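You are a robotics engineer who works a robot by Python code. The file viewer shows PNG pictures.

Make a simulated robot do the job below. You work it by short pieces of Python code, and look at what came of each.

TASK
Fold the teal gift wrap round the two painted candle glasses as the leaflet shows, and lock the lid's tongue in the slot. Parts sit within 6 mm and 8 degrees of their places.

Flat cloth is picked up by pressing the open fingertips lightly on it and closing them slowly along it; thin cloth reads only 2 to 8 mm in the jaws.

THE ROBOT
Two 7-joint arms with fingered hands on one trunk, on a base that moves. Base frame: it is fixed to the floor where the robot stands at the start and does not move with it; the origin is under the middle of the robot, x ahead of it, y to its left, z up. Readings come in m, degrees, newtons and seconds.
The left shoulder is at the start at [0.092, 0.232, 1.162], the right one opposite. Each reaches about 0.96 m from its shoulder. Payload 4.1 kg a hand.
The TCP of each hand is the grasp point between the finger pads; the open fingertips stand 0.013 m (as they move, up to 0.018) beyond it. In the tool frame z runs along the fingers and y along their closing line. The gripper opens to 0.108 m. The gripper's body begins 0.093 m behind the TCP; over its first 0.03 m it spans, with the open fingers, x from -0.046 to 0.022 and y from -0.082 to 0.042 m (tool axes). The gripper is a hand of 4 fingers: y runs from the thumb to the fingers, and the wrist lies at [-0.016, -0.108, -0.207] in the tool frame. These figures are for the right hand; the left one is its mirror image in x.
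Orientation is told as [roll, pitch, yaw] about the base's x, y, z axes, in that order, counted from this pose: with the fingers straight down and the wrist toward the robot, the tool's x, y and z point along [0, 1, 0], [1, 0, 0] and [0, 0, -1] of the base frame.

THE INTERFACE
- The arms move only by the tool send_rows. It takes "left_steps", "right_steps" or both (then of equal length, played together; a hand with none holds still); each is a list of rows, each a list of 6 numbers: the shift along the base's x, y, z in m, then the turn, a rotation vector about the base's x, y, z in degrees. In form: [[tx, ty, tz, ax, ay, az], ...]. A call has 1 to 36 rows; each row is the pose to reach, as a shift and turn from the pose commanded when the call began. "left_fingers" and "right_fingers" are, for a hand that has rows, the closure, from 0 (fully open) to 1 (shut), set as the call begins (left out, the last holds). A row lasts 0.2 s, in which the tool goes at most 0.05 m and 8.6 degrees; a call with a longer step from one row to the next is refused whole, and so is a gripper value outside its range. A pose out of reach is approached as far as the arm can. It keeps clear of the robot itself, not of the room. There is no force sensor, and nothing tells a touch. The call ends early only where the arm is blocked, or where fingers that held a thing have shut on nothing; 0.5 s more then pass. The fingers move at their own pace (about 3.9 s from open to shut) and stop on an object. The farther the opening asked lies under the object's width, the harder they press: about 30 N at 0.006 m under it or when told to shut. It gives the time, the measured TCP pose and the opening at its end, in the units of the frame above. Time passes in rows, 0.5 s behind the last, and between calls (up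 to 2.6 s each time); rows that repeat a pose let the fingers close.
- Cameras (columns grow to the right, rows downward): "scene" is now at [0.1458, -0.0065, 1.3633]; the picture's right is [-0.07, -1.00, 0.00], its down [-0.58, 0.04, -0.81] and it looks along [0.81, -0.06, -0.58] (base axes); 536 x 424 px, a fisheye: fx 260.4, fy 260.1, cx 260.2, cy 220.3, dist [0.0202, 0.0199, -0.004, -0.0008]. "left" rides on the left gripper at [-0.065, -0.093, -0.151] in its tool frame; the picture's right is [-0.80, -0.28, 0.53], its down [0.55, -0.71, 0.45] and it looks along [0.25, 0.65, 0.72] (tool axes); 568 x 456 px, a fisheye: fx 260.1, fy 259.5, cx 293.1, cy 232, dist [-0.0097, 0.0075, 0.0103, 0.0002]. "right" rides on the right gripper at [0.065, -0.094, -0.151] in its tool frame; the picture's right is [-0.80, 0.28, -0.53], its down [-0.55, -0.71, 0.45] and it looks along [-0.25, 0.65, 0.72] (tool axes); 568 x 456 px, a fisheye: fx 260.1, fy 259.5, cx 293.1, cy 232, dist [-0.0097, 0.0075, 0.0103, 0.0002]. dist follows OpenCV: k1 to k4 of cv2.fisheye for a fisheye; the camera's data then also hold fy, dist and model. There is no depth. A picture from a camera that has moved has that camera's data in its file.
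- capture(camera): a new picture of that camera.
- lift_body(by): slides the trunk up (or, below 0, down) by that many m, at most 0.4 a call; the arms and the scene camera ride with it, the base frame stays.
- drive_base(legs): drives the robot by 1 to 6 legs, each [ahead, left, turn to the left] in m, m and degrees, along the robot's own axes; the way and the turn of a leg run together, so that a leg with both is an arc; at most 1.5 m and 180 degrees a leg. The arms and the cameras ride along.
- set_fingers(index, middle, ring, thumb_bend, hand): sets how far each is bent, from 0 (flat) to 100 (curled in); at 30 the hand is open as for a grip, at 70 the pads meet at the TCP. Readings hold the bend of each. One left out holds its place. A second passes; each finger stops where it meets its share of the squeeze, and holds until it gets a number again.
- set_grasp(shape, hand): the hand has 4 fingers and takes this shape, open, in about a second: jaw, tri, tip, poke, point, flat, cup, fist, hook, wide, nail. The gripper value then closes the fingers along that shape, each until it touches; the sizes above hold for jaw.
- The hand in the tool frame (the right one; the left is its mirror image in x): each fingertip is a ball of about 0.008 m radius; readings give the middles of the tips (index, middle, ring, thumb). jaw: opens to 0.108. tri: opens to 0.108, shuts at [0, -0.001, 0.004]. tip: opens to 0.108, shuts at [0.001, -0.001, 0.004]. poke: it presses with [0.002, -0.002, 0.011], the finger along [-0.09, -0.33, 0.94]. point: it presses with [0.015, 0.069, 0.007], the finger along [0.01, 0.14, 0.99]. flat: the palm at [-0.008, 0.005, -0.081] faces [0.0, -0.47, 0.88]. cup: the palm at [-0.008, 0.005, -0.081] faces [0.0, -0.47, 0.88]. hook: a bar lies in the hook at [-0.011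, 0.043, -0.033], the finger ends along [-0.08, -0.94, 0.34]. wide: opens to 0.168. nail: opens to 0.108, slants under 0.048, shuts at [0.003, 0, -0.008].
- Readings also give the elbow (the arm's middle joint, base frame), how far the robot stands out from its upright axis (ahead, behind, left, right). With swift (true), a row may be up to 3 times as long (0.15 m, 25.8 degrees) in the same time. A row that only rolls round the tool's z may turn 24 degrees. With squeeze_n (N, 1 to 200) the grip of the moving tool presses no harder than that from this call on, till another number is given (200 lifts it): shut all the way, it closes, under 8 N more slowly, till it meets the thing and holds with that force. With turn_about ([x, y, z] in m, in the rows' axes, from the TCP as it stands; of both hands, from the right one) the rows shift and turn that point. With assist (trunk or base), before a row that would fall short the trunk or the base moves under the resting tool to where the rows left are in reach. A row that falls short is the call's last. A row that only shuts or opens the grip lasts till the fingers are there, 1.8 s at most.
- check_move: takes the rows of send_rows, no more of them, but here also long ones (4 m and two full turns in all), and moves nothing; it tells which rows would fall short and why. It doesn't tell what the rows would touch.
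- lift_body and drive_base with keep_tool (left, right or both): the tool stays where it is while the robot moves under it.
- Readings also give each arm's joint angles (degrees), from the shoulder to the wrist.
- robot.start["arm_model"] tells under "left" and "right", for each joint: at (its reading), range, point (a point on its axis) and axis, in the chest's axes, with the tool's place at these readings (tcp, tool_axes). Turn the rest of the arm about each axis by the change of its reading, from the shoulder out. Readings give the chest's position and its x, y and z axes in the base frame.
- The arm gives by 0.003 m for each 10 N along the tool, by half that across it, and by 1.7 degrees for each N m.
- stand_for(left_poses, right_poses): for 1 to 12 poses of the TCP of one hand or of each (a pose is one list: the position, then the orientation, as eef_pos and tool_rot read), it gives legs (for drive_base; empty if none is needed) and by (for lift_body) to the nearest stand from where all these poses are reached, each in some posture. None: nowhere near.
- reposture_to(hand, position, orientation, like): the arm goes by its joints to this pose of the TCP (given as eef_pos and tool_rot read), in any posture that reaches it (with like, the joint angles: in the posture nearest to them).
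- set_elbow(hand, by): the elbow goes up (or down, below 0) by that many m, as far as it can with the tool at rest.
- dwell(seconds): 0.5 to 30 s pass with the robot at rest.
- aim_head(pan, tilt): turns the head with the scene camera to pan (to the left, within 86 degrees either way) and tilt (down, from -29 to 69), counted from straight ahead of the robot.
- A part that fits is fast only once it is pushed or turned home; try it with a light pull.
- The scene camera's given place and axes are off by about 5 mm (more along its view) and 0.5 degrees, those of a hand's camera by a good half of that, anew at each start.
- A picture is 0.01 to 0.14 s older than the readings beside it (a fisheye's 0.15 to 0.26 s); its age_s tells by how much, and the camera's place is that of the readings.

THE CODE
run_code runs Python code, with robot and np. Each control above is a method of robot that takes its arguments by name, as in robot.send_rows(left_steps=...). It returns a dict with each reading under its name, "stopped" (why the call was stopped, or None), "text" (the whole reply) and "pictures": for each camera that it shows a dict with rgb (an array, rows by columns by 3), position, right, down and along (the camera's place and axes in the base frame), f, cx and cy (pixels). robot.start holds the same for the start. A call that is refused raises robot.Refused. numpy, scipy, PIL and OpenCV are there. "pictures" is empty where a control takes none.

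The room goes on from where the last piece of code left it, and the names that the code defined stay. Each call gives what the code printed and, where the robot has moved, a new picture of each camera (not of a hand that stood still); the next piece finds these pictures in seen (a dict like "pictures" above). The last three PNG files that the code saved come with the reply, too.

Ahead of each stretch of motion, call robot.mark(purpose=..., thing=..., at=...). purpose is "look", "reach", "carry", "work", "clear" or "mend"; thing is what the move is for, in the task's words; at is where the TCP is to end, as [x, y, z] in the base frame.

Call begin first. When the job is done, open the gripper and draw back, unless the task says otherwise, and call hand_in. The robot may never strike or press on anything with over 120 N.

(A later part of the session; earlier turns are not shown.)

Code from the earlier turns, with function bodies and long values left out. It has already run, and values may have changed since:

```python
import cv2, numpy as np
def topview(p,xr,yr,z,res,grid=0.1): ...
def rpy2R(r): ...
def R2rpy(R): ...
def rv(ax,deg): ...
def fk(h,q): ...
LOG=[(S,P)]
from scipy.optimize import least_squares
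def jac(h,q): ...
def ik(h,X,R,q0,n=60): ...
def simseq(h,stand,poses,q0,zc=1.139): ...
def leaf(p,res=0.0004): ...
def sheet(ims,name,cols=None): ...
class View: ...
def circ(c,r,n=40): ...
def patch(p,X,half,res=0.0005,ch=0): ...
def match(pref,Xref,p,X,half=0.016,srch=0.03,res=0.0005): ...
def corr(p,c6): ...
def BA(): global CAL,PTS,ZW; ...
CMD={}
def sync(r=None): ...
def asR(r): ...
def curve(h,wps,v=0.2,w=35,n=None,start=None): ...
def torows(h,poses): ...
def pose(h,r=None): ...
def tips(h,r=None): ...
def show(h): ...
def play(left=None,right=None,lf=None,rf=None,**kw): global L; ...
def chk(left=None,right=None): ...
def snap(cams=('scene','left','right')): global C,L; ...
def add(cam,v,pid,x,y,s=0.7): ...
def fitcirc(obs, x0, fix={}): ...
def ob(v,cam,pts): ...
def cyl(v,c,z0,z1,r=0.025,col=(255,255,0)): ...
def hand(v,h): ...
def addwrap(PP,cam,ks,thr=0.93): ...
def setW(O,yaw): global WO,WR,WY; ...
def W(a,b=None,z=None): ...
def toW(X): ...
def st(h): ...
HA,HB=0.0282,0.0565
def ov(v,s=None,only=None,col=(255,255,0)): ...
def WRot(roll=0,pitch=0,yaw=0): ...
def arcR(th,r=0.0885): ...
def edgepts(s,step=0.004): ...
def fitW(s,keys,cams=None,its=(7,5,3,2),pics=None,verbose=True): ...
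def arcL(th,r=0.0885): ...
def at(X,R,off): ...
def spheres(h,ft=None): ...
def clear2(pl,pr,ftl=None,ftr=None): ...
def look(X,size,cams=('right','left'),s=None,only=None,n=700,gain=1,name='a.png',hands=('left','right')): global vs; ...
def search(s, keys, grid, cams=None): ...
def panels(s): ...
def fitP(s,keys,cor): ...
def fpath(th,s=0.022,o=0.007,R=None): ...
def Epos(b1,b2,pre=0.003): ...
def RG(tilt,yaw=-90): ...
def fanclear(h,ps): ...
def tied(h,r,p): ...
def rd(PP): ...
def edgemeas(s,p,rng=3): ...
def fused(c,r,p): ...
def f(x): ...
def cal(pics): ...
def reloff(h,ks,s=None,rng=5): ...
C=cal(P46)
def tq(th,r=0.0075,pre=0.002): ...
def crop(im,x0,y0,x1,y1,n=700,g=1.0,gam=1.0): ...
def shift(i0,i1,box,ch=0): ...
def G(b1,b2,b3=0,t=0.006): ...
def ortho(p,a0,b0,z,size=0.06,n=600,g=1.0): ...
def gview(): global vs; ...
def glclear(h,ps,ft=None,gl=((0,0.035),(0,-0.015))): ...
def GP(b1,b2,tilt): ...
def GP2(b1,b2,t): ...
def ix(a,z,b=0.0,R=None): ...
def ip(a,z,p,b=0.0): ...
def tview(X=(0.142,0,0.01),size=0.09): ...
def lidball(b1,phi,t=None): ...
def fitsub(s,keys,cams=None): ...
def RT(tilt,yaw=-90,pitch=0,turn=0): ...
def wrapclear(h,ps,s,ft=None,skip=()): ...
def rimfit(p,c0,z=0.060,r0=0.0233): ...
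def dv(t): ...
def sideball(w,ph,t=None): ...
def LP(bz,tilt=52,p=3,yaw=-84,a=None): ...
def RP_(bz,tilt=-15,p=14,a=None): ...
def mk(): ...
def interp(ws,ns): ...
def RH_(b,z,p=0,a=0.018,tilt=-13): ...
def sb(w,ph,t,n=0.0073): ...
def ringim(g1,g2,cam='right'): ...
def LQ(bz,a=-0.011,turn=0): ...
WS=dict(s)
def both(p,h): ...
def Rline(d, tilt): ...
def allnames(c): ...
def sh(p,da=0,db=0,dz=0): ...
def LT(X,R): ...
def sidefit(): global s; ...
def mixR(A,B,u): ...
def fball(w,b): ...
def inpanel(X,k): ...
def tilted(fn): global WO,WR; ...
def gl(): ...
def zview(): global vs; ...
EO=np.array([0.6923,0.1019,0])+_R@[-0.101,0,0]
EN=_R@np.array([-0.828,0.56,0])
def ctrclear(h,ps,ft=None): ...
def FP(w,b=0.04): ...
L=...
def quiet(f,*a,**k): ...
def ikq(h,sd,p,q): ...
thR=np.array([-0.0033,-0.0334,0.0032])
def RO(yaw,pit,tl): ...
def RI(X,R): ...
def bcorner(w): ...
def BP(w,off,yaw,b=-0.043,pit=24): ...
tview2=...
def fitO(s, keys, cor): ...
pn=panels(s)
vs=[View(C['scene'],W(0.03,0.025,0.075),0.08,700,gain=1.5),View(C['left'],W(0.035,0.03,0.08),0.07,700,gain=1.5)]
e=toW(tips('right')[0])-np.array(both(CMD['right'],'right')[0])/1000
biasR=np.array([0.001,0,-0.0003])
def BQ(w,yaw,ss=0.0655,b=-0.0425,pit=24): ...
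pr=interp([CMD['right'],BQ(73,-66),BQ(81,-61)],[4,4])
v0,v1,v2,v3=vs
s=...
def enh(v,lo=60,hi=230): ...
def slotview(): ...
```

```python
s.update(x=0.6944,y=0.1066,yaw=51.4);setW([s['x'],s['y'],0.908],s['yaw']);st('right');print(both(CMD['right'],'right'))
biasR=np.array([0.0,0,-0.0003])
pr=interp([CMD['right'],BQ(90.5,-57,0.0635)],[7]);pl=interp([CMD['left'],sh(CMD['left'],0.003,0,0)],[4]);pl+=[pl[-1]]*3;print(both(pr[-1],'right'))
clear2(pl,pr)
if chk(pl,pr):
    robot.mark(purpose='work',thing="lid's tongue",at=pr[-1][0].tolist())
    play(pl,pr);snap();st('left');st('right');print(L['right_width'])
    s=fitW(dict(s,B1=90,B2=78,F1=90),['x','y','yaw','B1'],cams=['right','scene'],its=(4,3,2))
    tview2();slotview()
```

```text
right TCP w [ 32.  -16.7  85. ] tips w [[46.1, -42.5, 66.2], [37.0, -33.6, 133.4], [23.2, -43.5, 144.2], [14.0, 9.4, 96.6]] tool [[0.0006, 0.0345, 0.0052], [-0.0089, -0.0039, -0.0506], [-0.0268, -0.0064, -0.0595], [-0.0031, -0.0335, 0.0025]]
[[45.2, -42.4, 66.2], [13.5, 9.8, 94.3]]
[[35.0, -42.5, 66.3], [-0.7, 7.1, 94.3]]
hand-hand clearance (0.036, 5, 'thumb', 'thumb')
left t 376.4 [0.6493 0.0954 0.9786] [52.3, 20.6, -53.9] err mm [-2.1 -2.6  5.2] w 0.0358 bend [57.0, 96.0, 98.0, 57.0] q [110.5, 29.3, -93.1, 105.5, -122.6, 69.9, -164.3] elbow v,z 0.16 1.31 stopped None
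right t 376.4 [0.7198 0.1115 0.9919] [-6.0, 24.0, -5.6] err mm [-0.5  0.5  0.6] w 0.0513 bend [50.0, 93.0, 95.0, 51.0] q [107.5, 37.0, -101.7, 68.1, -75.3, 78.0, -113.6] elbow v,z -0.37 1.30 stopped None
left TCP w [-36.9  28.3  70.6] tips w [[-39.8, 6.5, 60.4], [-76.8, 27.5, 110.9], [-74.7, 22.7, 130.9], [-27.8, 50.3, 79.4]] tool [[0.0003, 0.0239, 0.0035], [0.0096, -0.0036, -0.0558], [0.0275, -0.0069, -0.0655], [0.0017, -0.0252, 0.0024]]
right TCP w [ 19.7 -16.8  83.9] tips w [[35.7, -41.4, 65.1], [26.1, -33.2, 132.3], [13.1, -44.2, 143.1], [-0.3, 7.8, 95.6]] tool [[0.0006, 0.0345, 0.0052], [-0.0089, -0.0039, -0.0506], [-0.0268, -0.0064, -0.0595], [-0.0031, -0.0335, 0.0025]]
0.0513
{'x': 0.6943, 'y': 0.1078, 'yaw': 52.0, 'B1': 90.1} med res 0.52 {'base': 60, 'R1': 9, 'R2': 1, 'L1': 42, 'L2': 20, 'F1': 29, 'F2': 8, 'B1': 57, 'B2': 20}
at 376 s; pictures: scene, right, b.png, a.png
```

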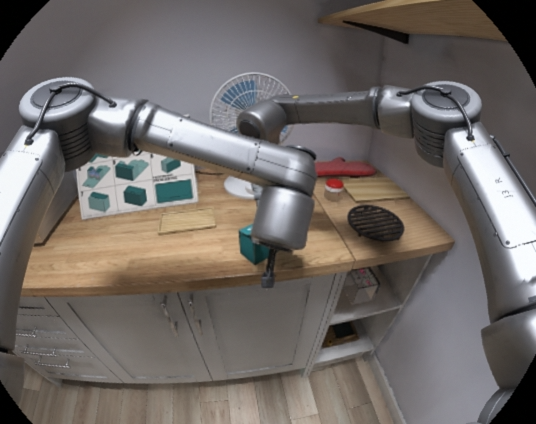

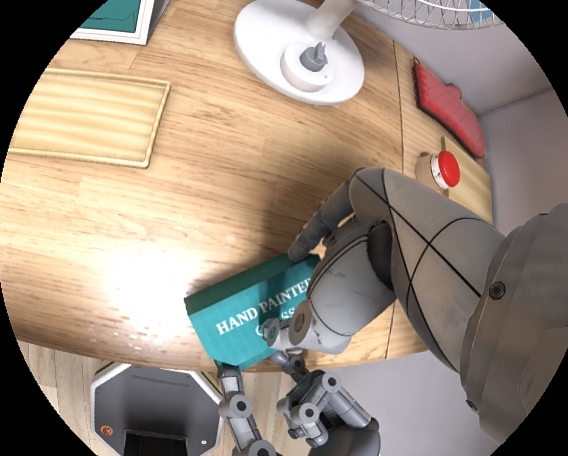

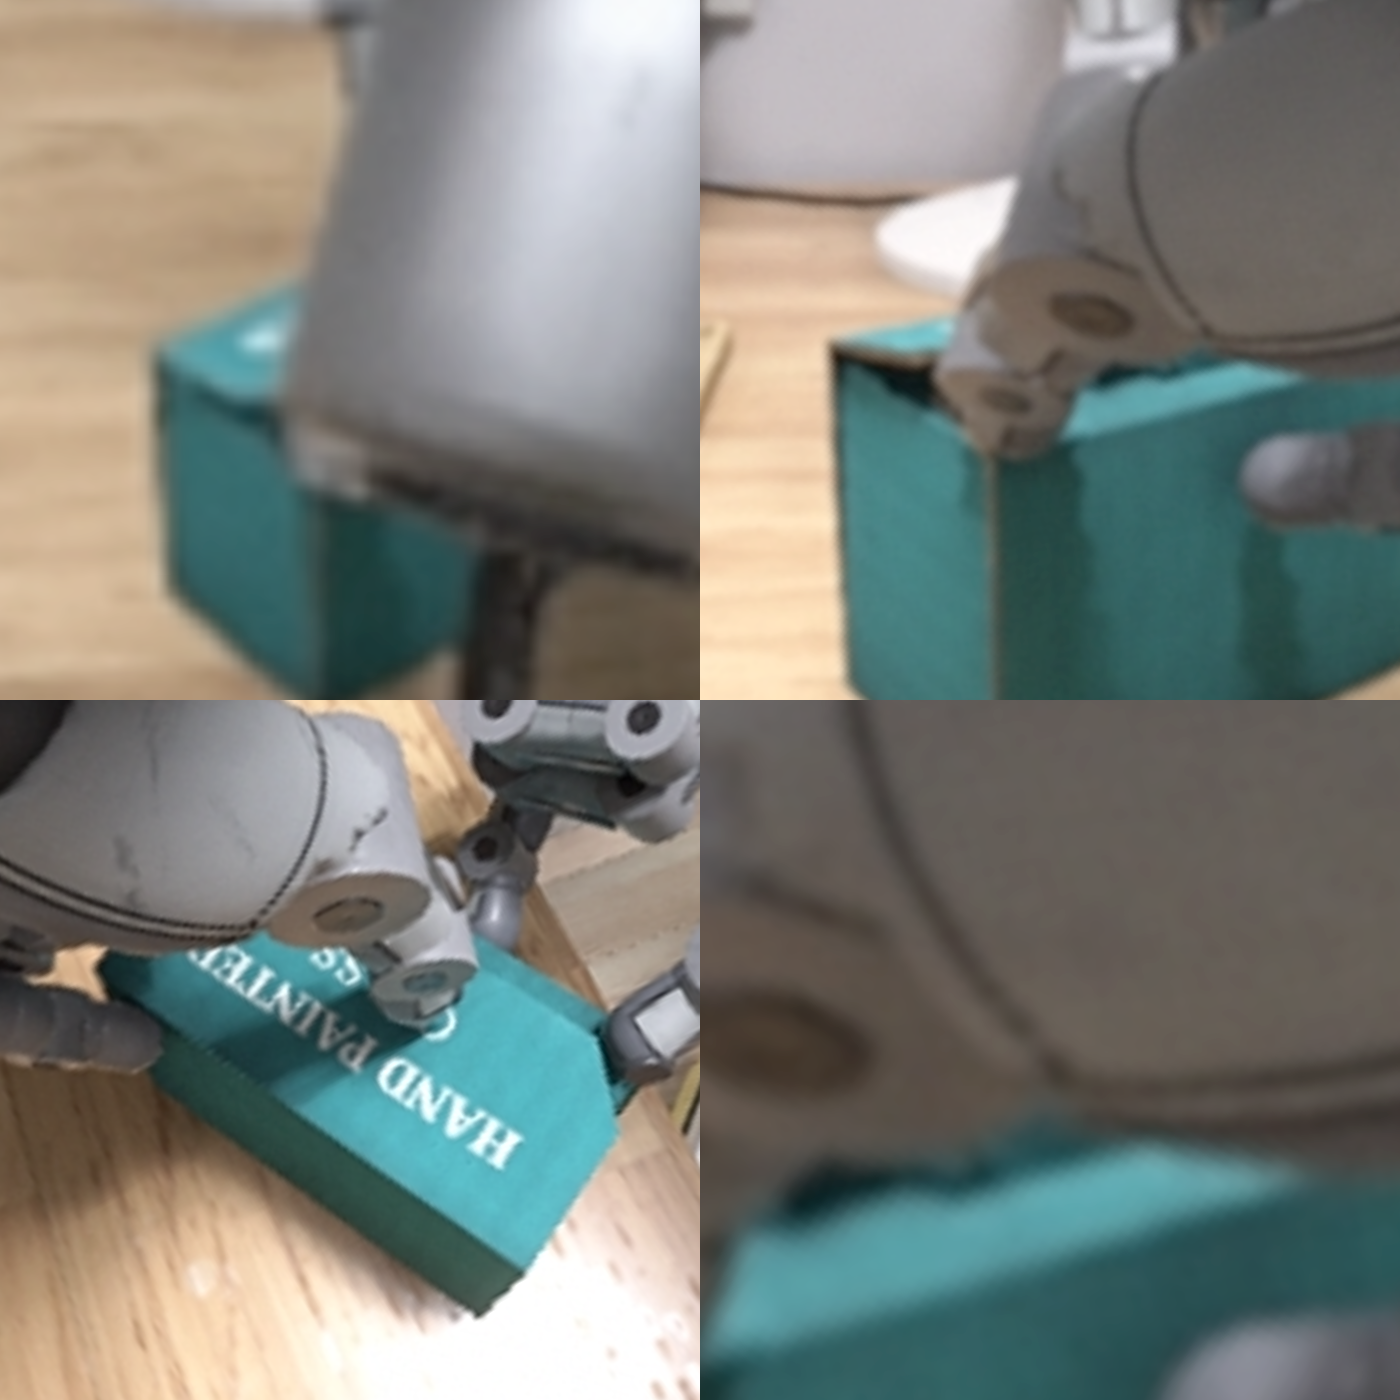

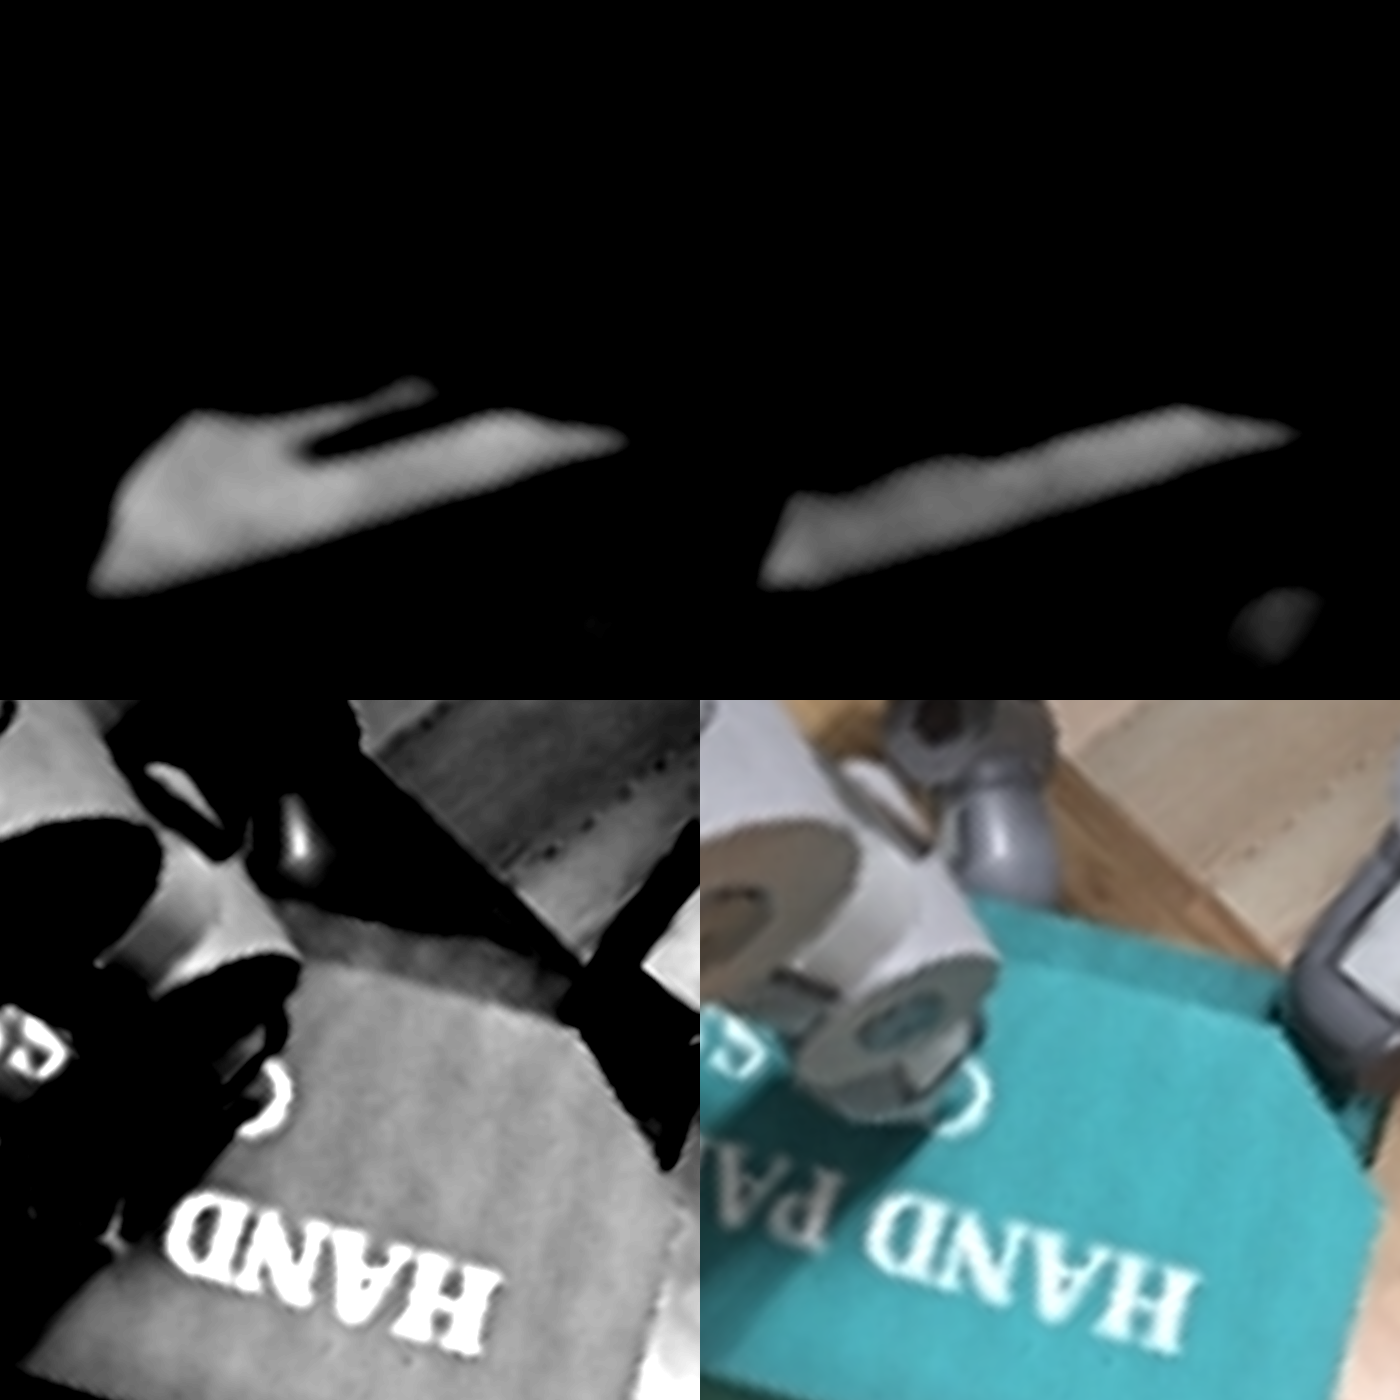

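```python
v0,v1,v2,v3=vs
s=fitO(s,['yaw','B1','B2','L1','F1','F2'],[(v0,'B2',0,(155,350)),(v0,'B2',1,(245,403)),(v0,'L1',3,(166,590)),(v1,'B2',0,(131,343)),(v1,'F1',2,(292,457)),(v1,'L1',3,(149,680)),
 (v2,'B2',0,(524,573)),(v2,'B2',1,(622,432)),(v2,'B2',2,(596,341)),(v2,'B2',5,(97,272)),(v2,'B1',0,(481,616))])
print(toW(panels(s)['B3'][2]),toW(panels(s)['slot'][1]))
vs=[View(C['left'],W(0.01,0.055,0.072),0.05,700,gain=1.4),View(C['left'],W(-0.014,0.012,0.074),0.04,700,gain=1.7),View(C['scene'],W(0.01,0.055,0.072),0.06,700,gain=1.4),View(C['left'],W(-0.028,0.055,0.04),0.09,700,gain=1.5)]
for v in(vs[0],vs[2]):
    for b2,col in((77,(255,0,0)),(86,(255,255,0))):v.line(panels(dict(s,B2=b2))['B2'][:3]+[0,0,0.004],col)
sheet([v.im for v in vs],'a.png',2)
```

```text
{'yaw': 51.7161, 'B1': 90.1881, 'B2': 79.9508, 'L1': 92.2708, 'F1': 88.3595, 'F2': 92.0204} offs [ 1.9 -0.9  1.   0.9 -0.8 -1.1] [ 0.   0.4 -0.5  0.   0.4 -0.4 -0.3  0.   0.6 -1.1 -0.3  0.8  1.2 -0.1 -0.6  0.6  1.1  0.1 -1.2 -1.2 -0.2  0.4]
[-0.0189  0.0102  0.0691] [-0.0155 -0.0156  0.0729]
at 376 s; pictures: a.png
```

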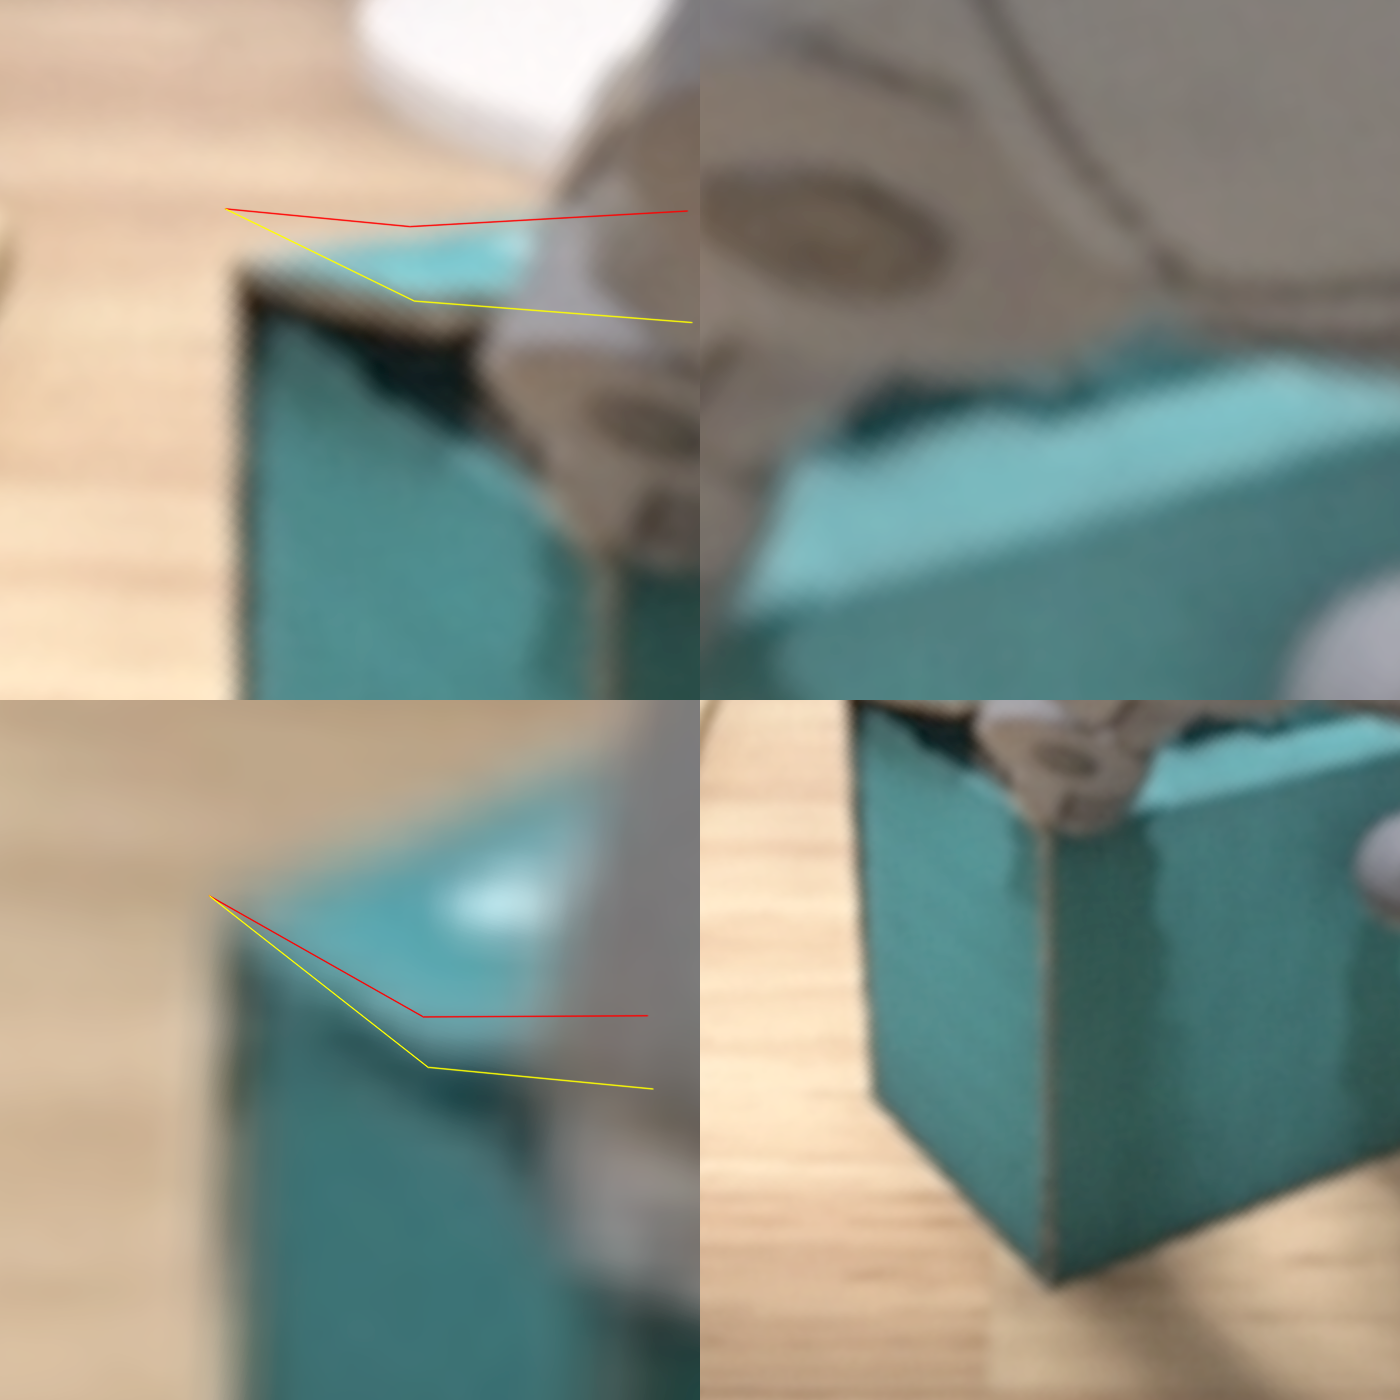

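```python
Pb=RI([0.035,-0.0425,0.0585],RO(-51,17,-6));print(both(Pb,'right'))
pr=interp([CMD['right'],RI([0.035,-0.0425,0.0655],RO(-52,20,-6)),Pb],[3,6])
clear2([CMD['left']],pr)
if chk(right=pr):
    robot.mark(purpose='work',thing="lid's tongue",at=pr[-1][0].tolist())
    play(None,pr);snap();st('left');st('right');print(L['right_width'])
    s=fitW(dict(s,B2=90),['x','y','yaw','B1'],cams=['right','scene'],its=(4,3,2))
    tview2()
    def lview():
        vs=[View(C['left'],W(0.01,0.055,0.072),0.05,700,gain=1.4),View(C['left'],W(-0.014,0.012,0.074),0.04,700,gain=1.7),View(C['right'],W(-0.012,0.025,0.075),0.07,700),View(C['left'],W(-0.028,0.055,0.04),0.11,700,gain=1.5)]
        for b2,col in((81,(255,0,0)),(90,(255,255,0))):vs[0].line(panels(dict(s,B2=b2))['B2'][:3]+[0,0,0.004],col)
        sheet([v.im for v in vs],'a.png',2)
    lview()
```

```text
[[35.0, -42.5, 58.5], [-7.6, 5.4, 78.9]]
hand-hand clearance (0.02, 8, 'f0', 'thumb')
right t 378.5 [0.7173 0.108  0.9837] [-5.7, 17.3, 0.4] err mm [-0.9  0.1  3.8] w 0.0518 bend [50.0, 93.0, 95.0, 50.0] q [108.8, 38.7, -102.5, 75.6, -82.0, 72.7, -111.4] elbow v,z -0.38 1.30 stopped None
left TCP w [-37.   28.3  70.6] tips w [[-39.8, 6.6, 60.4], [-76.9, 27.5, 110.9], [-74.8, 22.8, 130.9], [-27.9, 50.4, 79.4]] tool [[0.0003, 0.0239, 0.0035], [0.0096, -0.0036, -0.0558], [0.0275, -0.0069, -0.0655], [0.0017, -0.0252, 0.0024]]
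right TCP w [ 15.4 -17.   75.7] tips w [[35.2, -41.4, 60.4], [19.6, -28.4, 125.8], [7.0, -39.6, 136.7], [-7.7, 6.2, 83.6]] tool [[0.0006, 0.0345, 0.0052], [-0.0089, -0.0039, -0.0506], [-0.0268, -0.0064, -0.0595], [-0.0031, -0.0335, 0.0025]]
0.0518
{'x': 0.6951, 'y': 0.1073, 'yaw': 51.5, 'B1': 90.5} med res 0.25 {'base': 63, 'R1': 9, 'R2': 3, 'L1': 48, 'L2': 9, 'F1': 29, 'F2': 6, 'B1': 60, 'B2': 14}
at 379 s; pictures: scene, right, b.png, a.png
```

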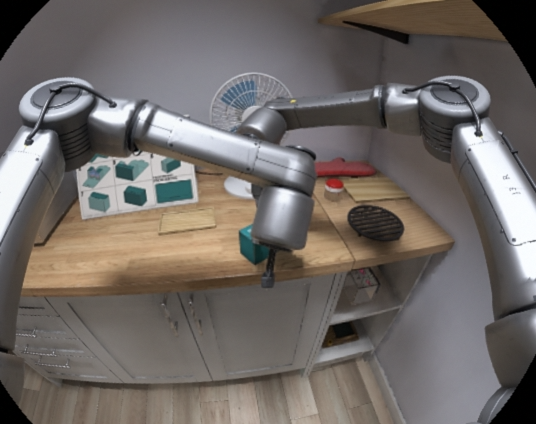

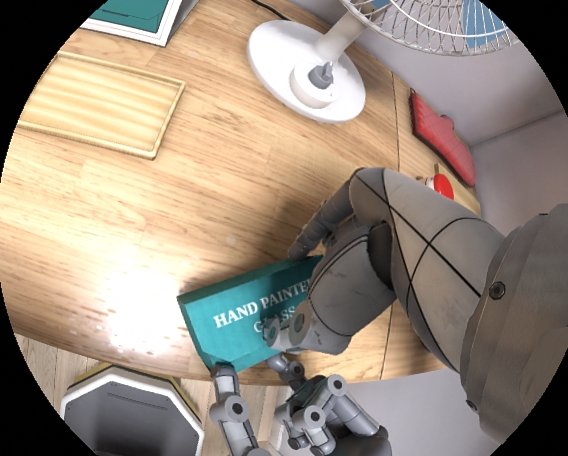

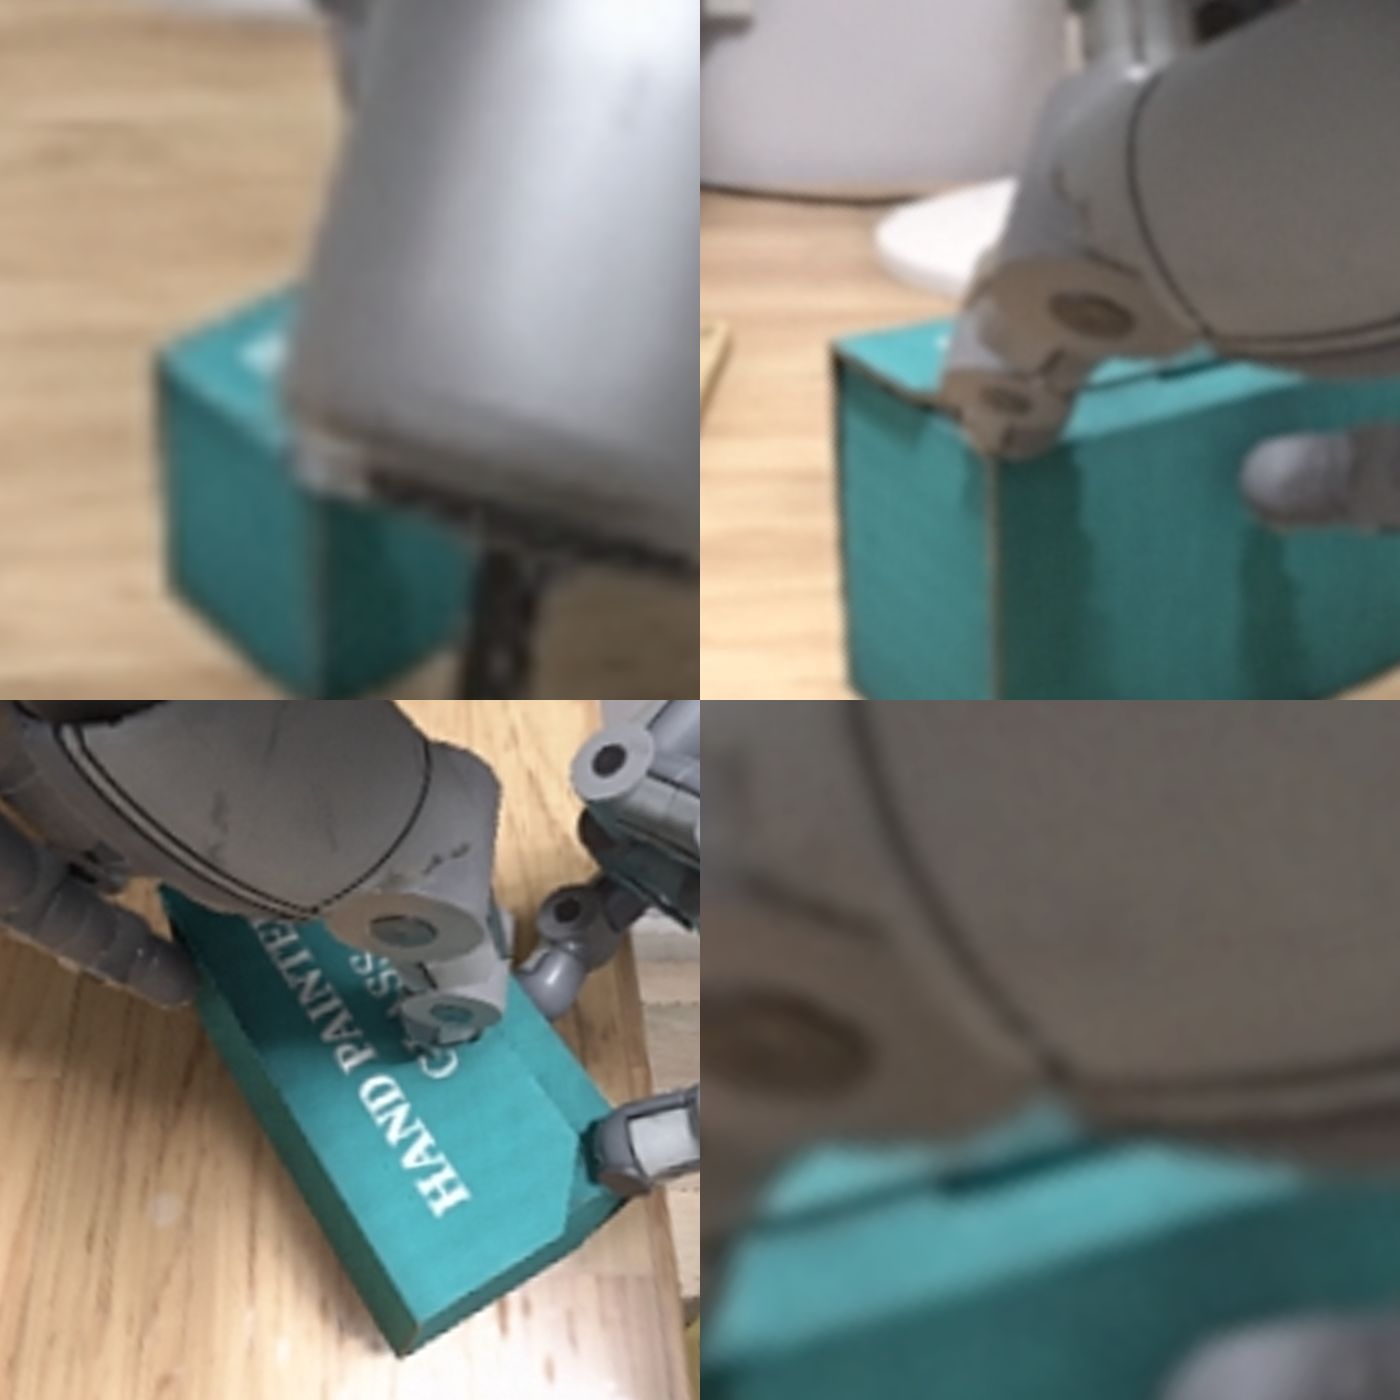

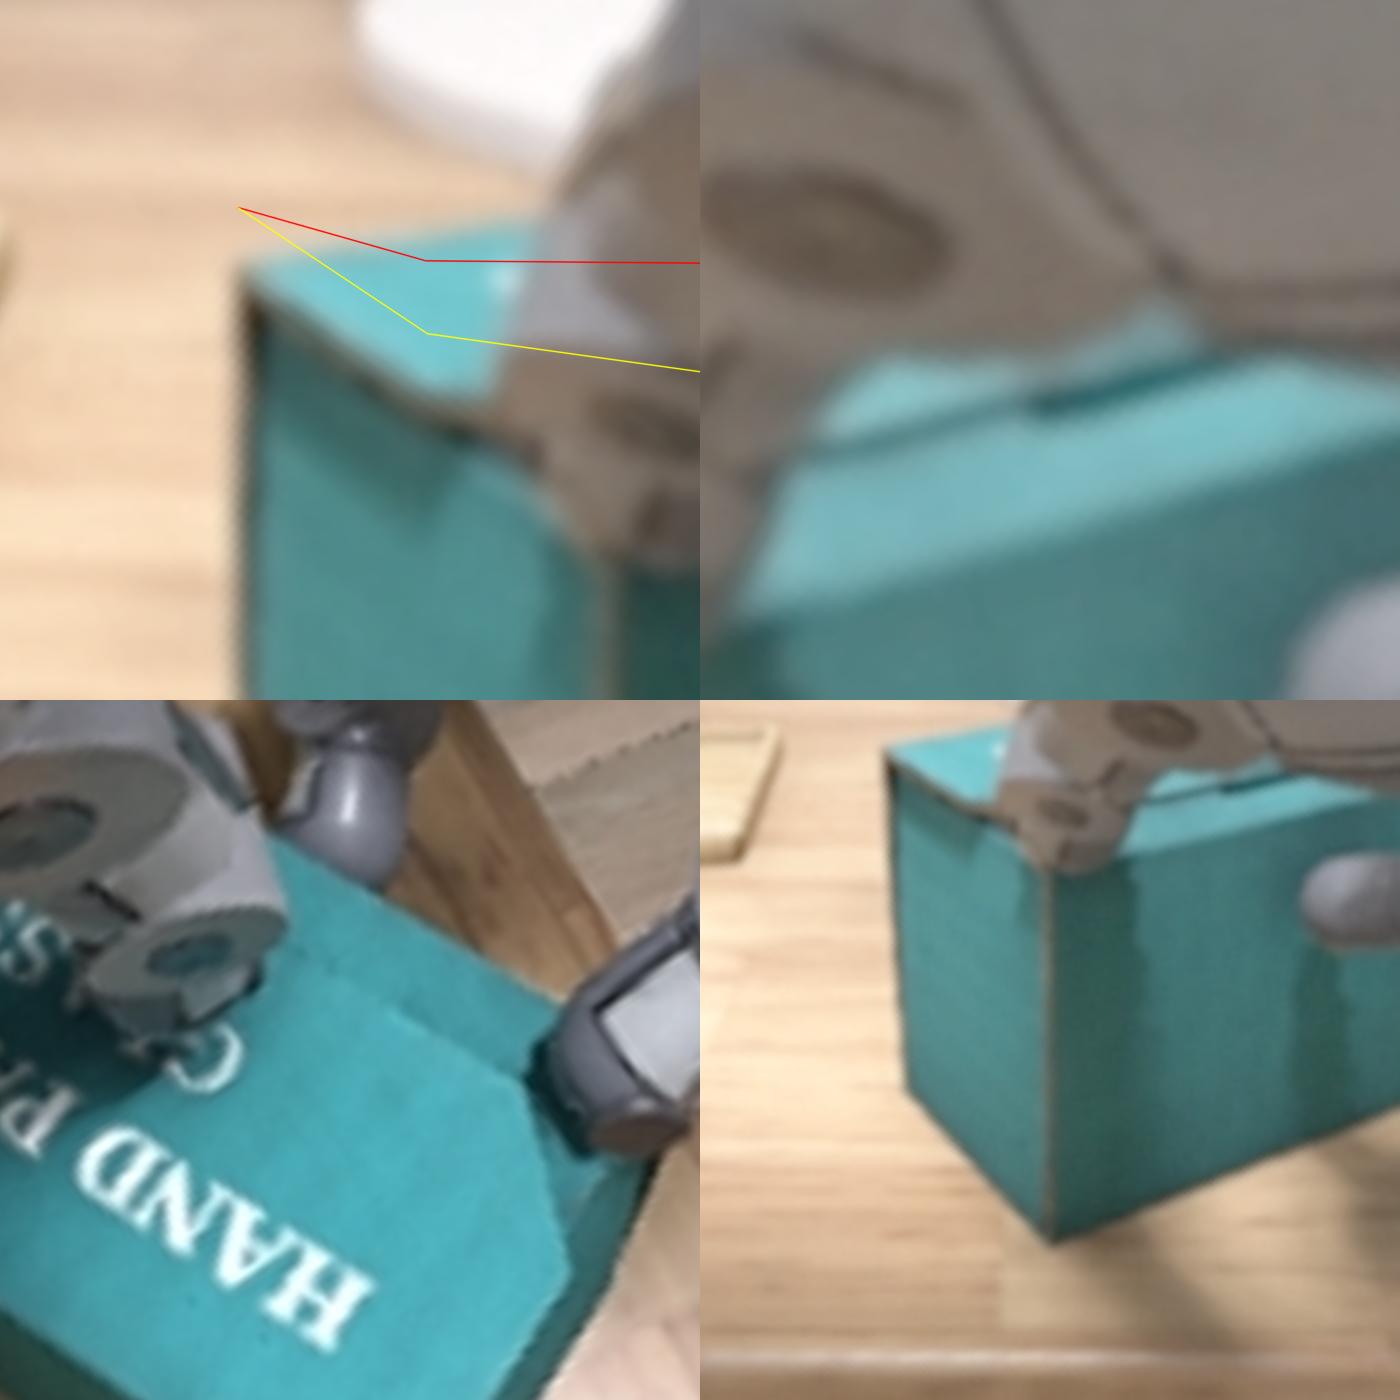

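```python
th0=np.array(both(CMD['right'],'right')[1])/1000
Pa=at(th0+[0,0,-0.001],RO(-44,17,-6),thR);Pb=at(th0+[0.0005,0,0.011],RO(-44,22,-6),thR);print(both(Pa,'right'),both(Pb,'right'))
pr=interp([CMD['right'],Pa,Pb],[6,9]);pl=interp([CMD['left'],sh(CMD['left'],-0.003,0,0.007),sh(CMD['left'],-0.007,0,0.011)],[3,3]);pl+=[pl[-1]]*9;print(both(pl[-1],'left'))
clear2(pl,pr)
if chk(pl,pr):
    robot.mark(purpose='clear',thing="gift wrap's lid",at=pr[-1][0].tolist())
    play(pl,pr);snap();st('left');st('right');print(L['right_width'])
    s=fitW(dict(s,B2=90),['x','y','yaw','B1'],cams=['right','scene'],its=(4,3,2))
    tview2();lview()
```

```text
[[40.5, -37.0, 57.5], [-7.6, 5.4, 77.9]] [[39.5, -35.6, 64.0], [-7.1, 5.4, 89.9]]
[[-44.5, 5.2, 65.3], [-30.9, 50.3, 84.9]]
hand-hand clearance (0.018, 1, 'f0', 'thumb')
left t 382.0 [0.6467 0.0898 0.9871] [52.1, 20.5, -53.7] err mm [-0.3 -2.7  2.7] w 0.0343 bend [56.0, 93.0, 95.0, 58.0] q [111.4, 29.3, -92.4, 105.9, -121.6, 70.7, -164.1] elbow v,z 0.16 1.31 stopped None
right t 382.0 [0.7153 0.1108 0.9887] [-6.2, 22.2, 7.5] err mm [-1.7 -1.3  0.7] w 0.0525 bend [51.0, 93.0, 95.0, 51.0] q [107.1, 38.3, -100.2, 71.9, -78.4, 74.5, -123.0] elbow v,z -0.38 1.29 stopped None
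left TCP w [-42.9  26.8  79.1] tips w [[-46.5, 3.8, 67.6], [-78.9, 27.5, 116.7], [-75.5, 22.3, 136.8], [-33.0, 49.5, 87.5]] tool [[-0.0006, 0.0257, 0.0036], [0.0087, -0.005, -0.0511], [0.0276, -0.0082, -0.0599], [0.0017, -0.0259, 0.0033]]
right TCP w [ 16.3 -13.7  80.7] tips w [[36.2, -34.2, 64.3], [25.3, -27.1, 129.6], [14.9, -40.4, 140.6], [-8.9, 5.9, 91.4]] tool [[-0.0005, 0.0326, 0.0045], [-0.0089, -0.0039, -0.0506], [-0.0268, -0.0064, -0.0595], [-0.0031, -0.0335, 0.0025]]
0.0525
{'x': 0.6945, 'y': 0.1072, 'yaw': 51.6, 'B1': 90.6} med res 0.27 {'base': 63, 'R1': 5, 'L1': 50, 'L2': 12, 'F1': 38, 'F2': 9, 'B1': 60, 'B2': 12}
at 382 s; pictures: scene, right, left, b.png, a.png
```

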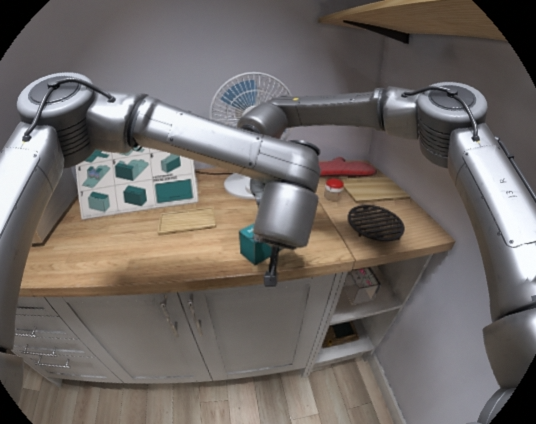

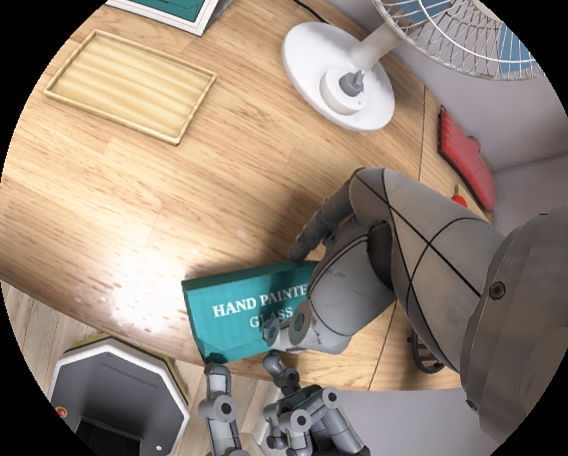

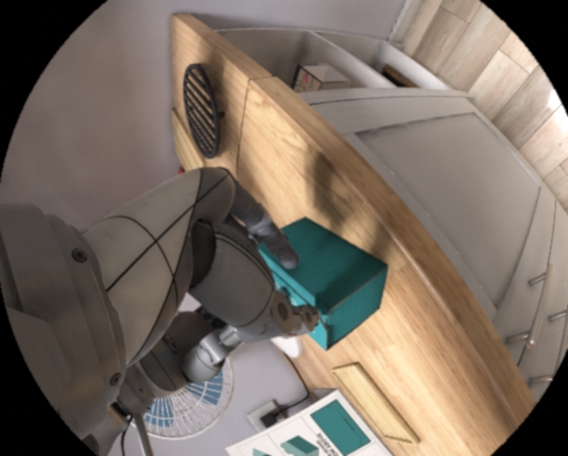

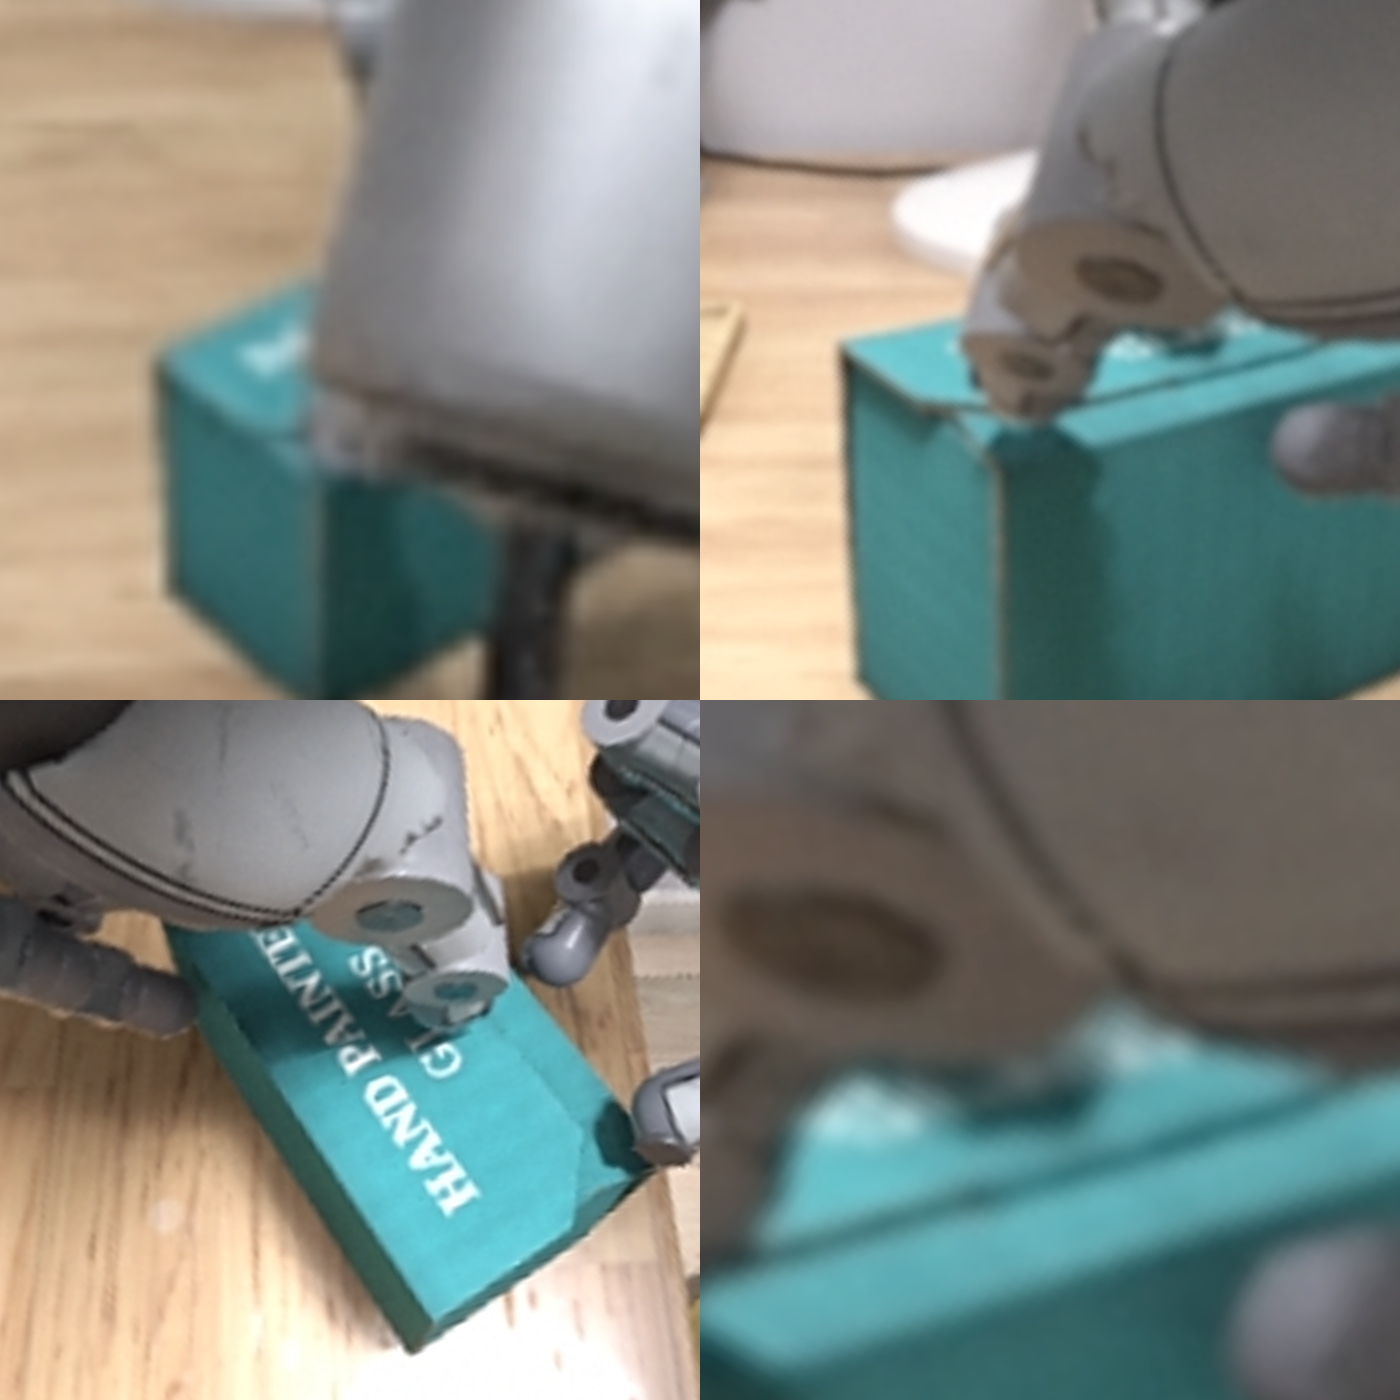

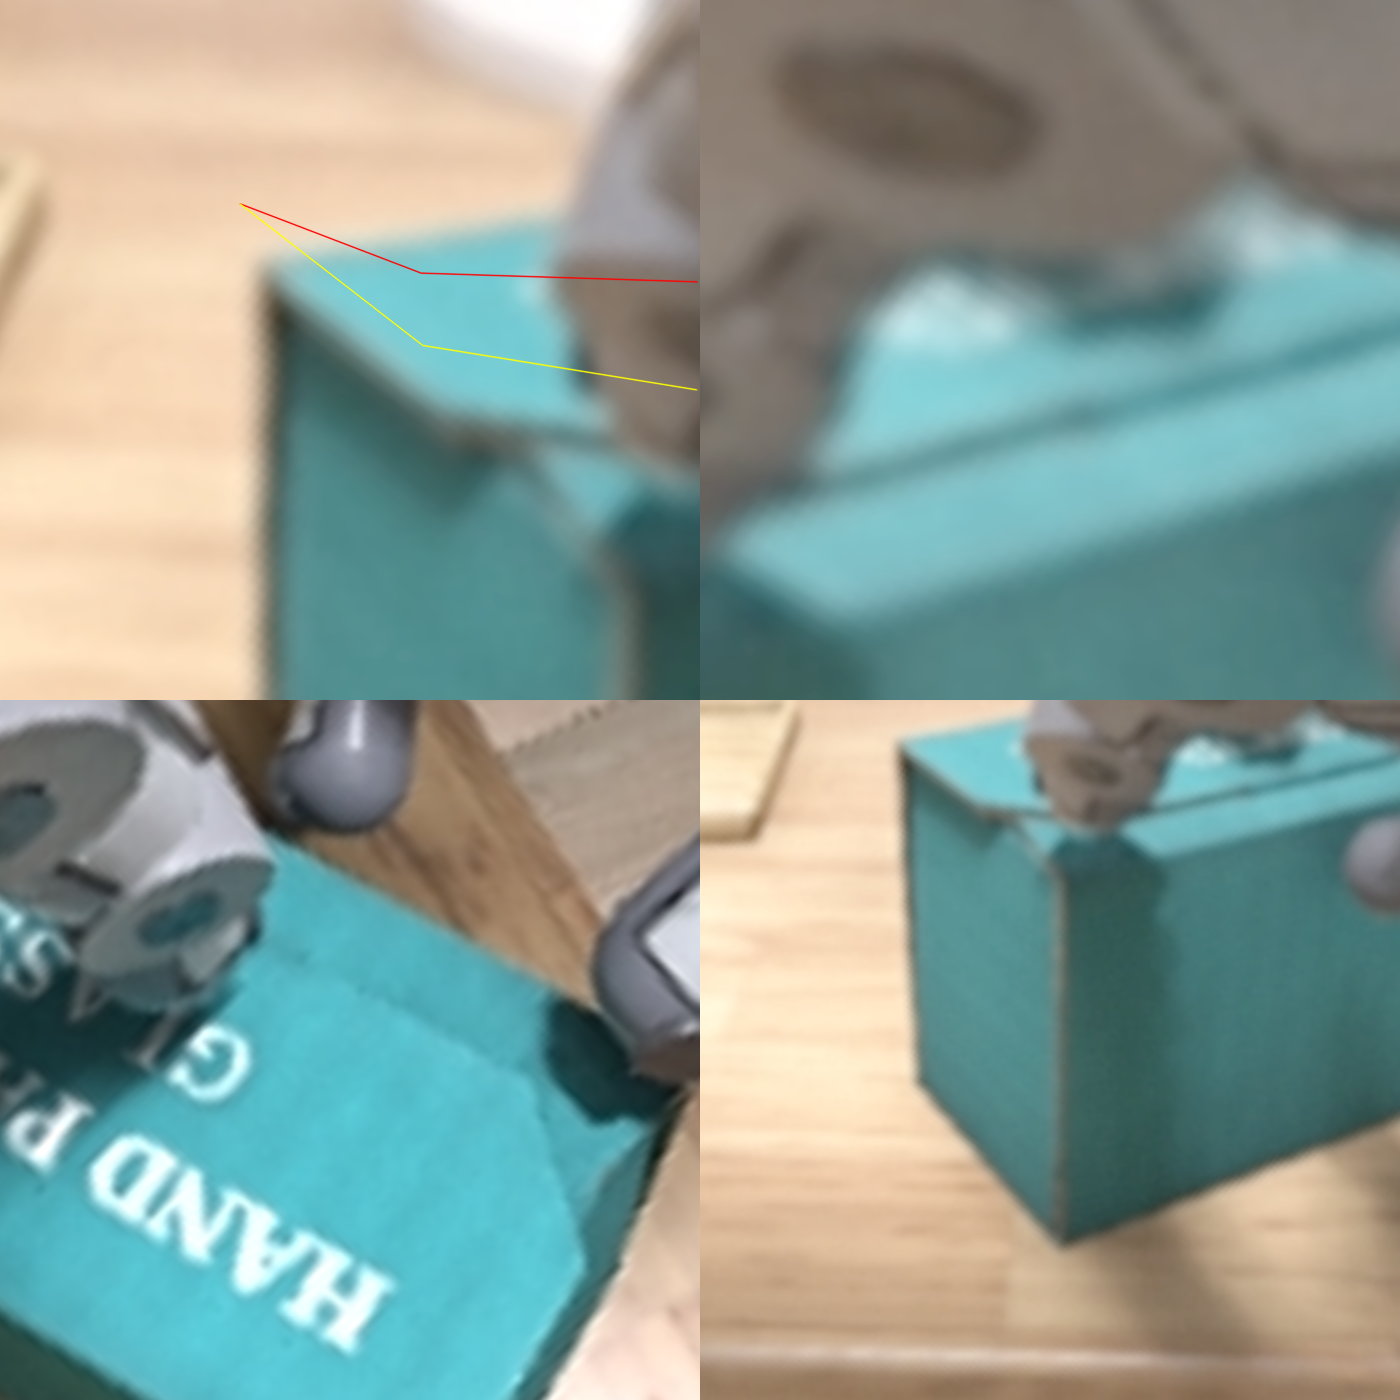

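```python
print(WS)
c0=cal(LOG[0][1]);print(list(c0))
s0=fitW(dict(WS,R1=0,R2=0,L1=0,L2=0,F1=0,F2=0,B1=0,B2=0,B3=0),['x','y','yaw'],cams=['scene'],pics=c0,its=(9,7,5,3,2))
print('now',s['x'],s['y'],s['yaw'],'start in W',toW([s0['x'],s0['y'],0.911]),'dist',np.hypot(s['x']-s0['x'],s['y']-s0['y']))
print('edge distances',np.round(-(panels(s)['base']-EO)@EN,3))
cc=[cal(r) for l,r in LOG if abs(l['time_s']-366.1)<0.2][-1]
rimfit(cc['right'],(-0.003,-0.025));rimfit(cc['right'],(0.001,0.024))
v=View(c0['scene'],[s0['x'],s0['y'],0.911],0.45,600);ov(v,s0);v.line(panels(s)['base'],(255,0,0),True)
sheet([v.im,c0['scene']['rgb']],'a.png',2)
```

```text
{'x': 0.6922558504309013, 'y': 0.10192868443814905, 'yaw': 54.614164624793624, 'R1': 94.81319785100685, 'R2': 63.379647175729296, 'L1': 96.94316645434097, 'L2': 72, 'F1': 0, 'F2': 92.32298188071628, 'B1': 7.826969801736619, 'B2': 81.19341610530596, 'B3': 90, 'pitch': 0, 'z': 0.911}
['scene', 'right', 'left']
{'x': 0.7103, 'y': 0.0961, 'yaw': 27.0} med res 1.06 {'base': 5, 'R1': 26, 'R2': 17, 'F1': 53, 'slot': 7, 'B2': 1, 'B3': 4}
now 0.6945498884461372 0.10720059824161078 51.61262957816515 start in W [ 0.0017 -0.019   0.003 ] dist 0.019289864597081863
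edge distances [0.083 0.141 0.093 0.034]
rim [ -1.6 -31. ] 22.8 1.3
rim [ 3.8 22.9] 22.8 4.6
at 382 s; pictures: a.png
```

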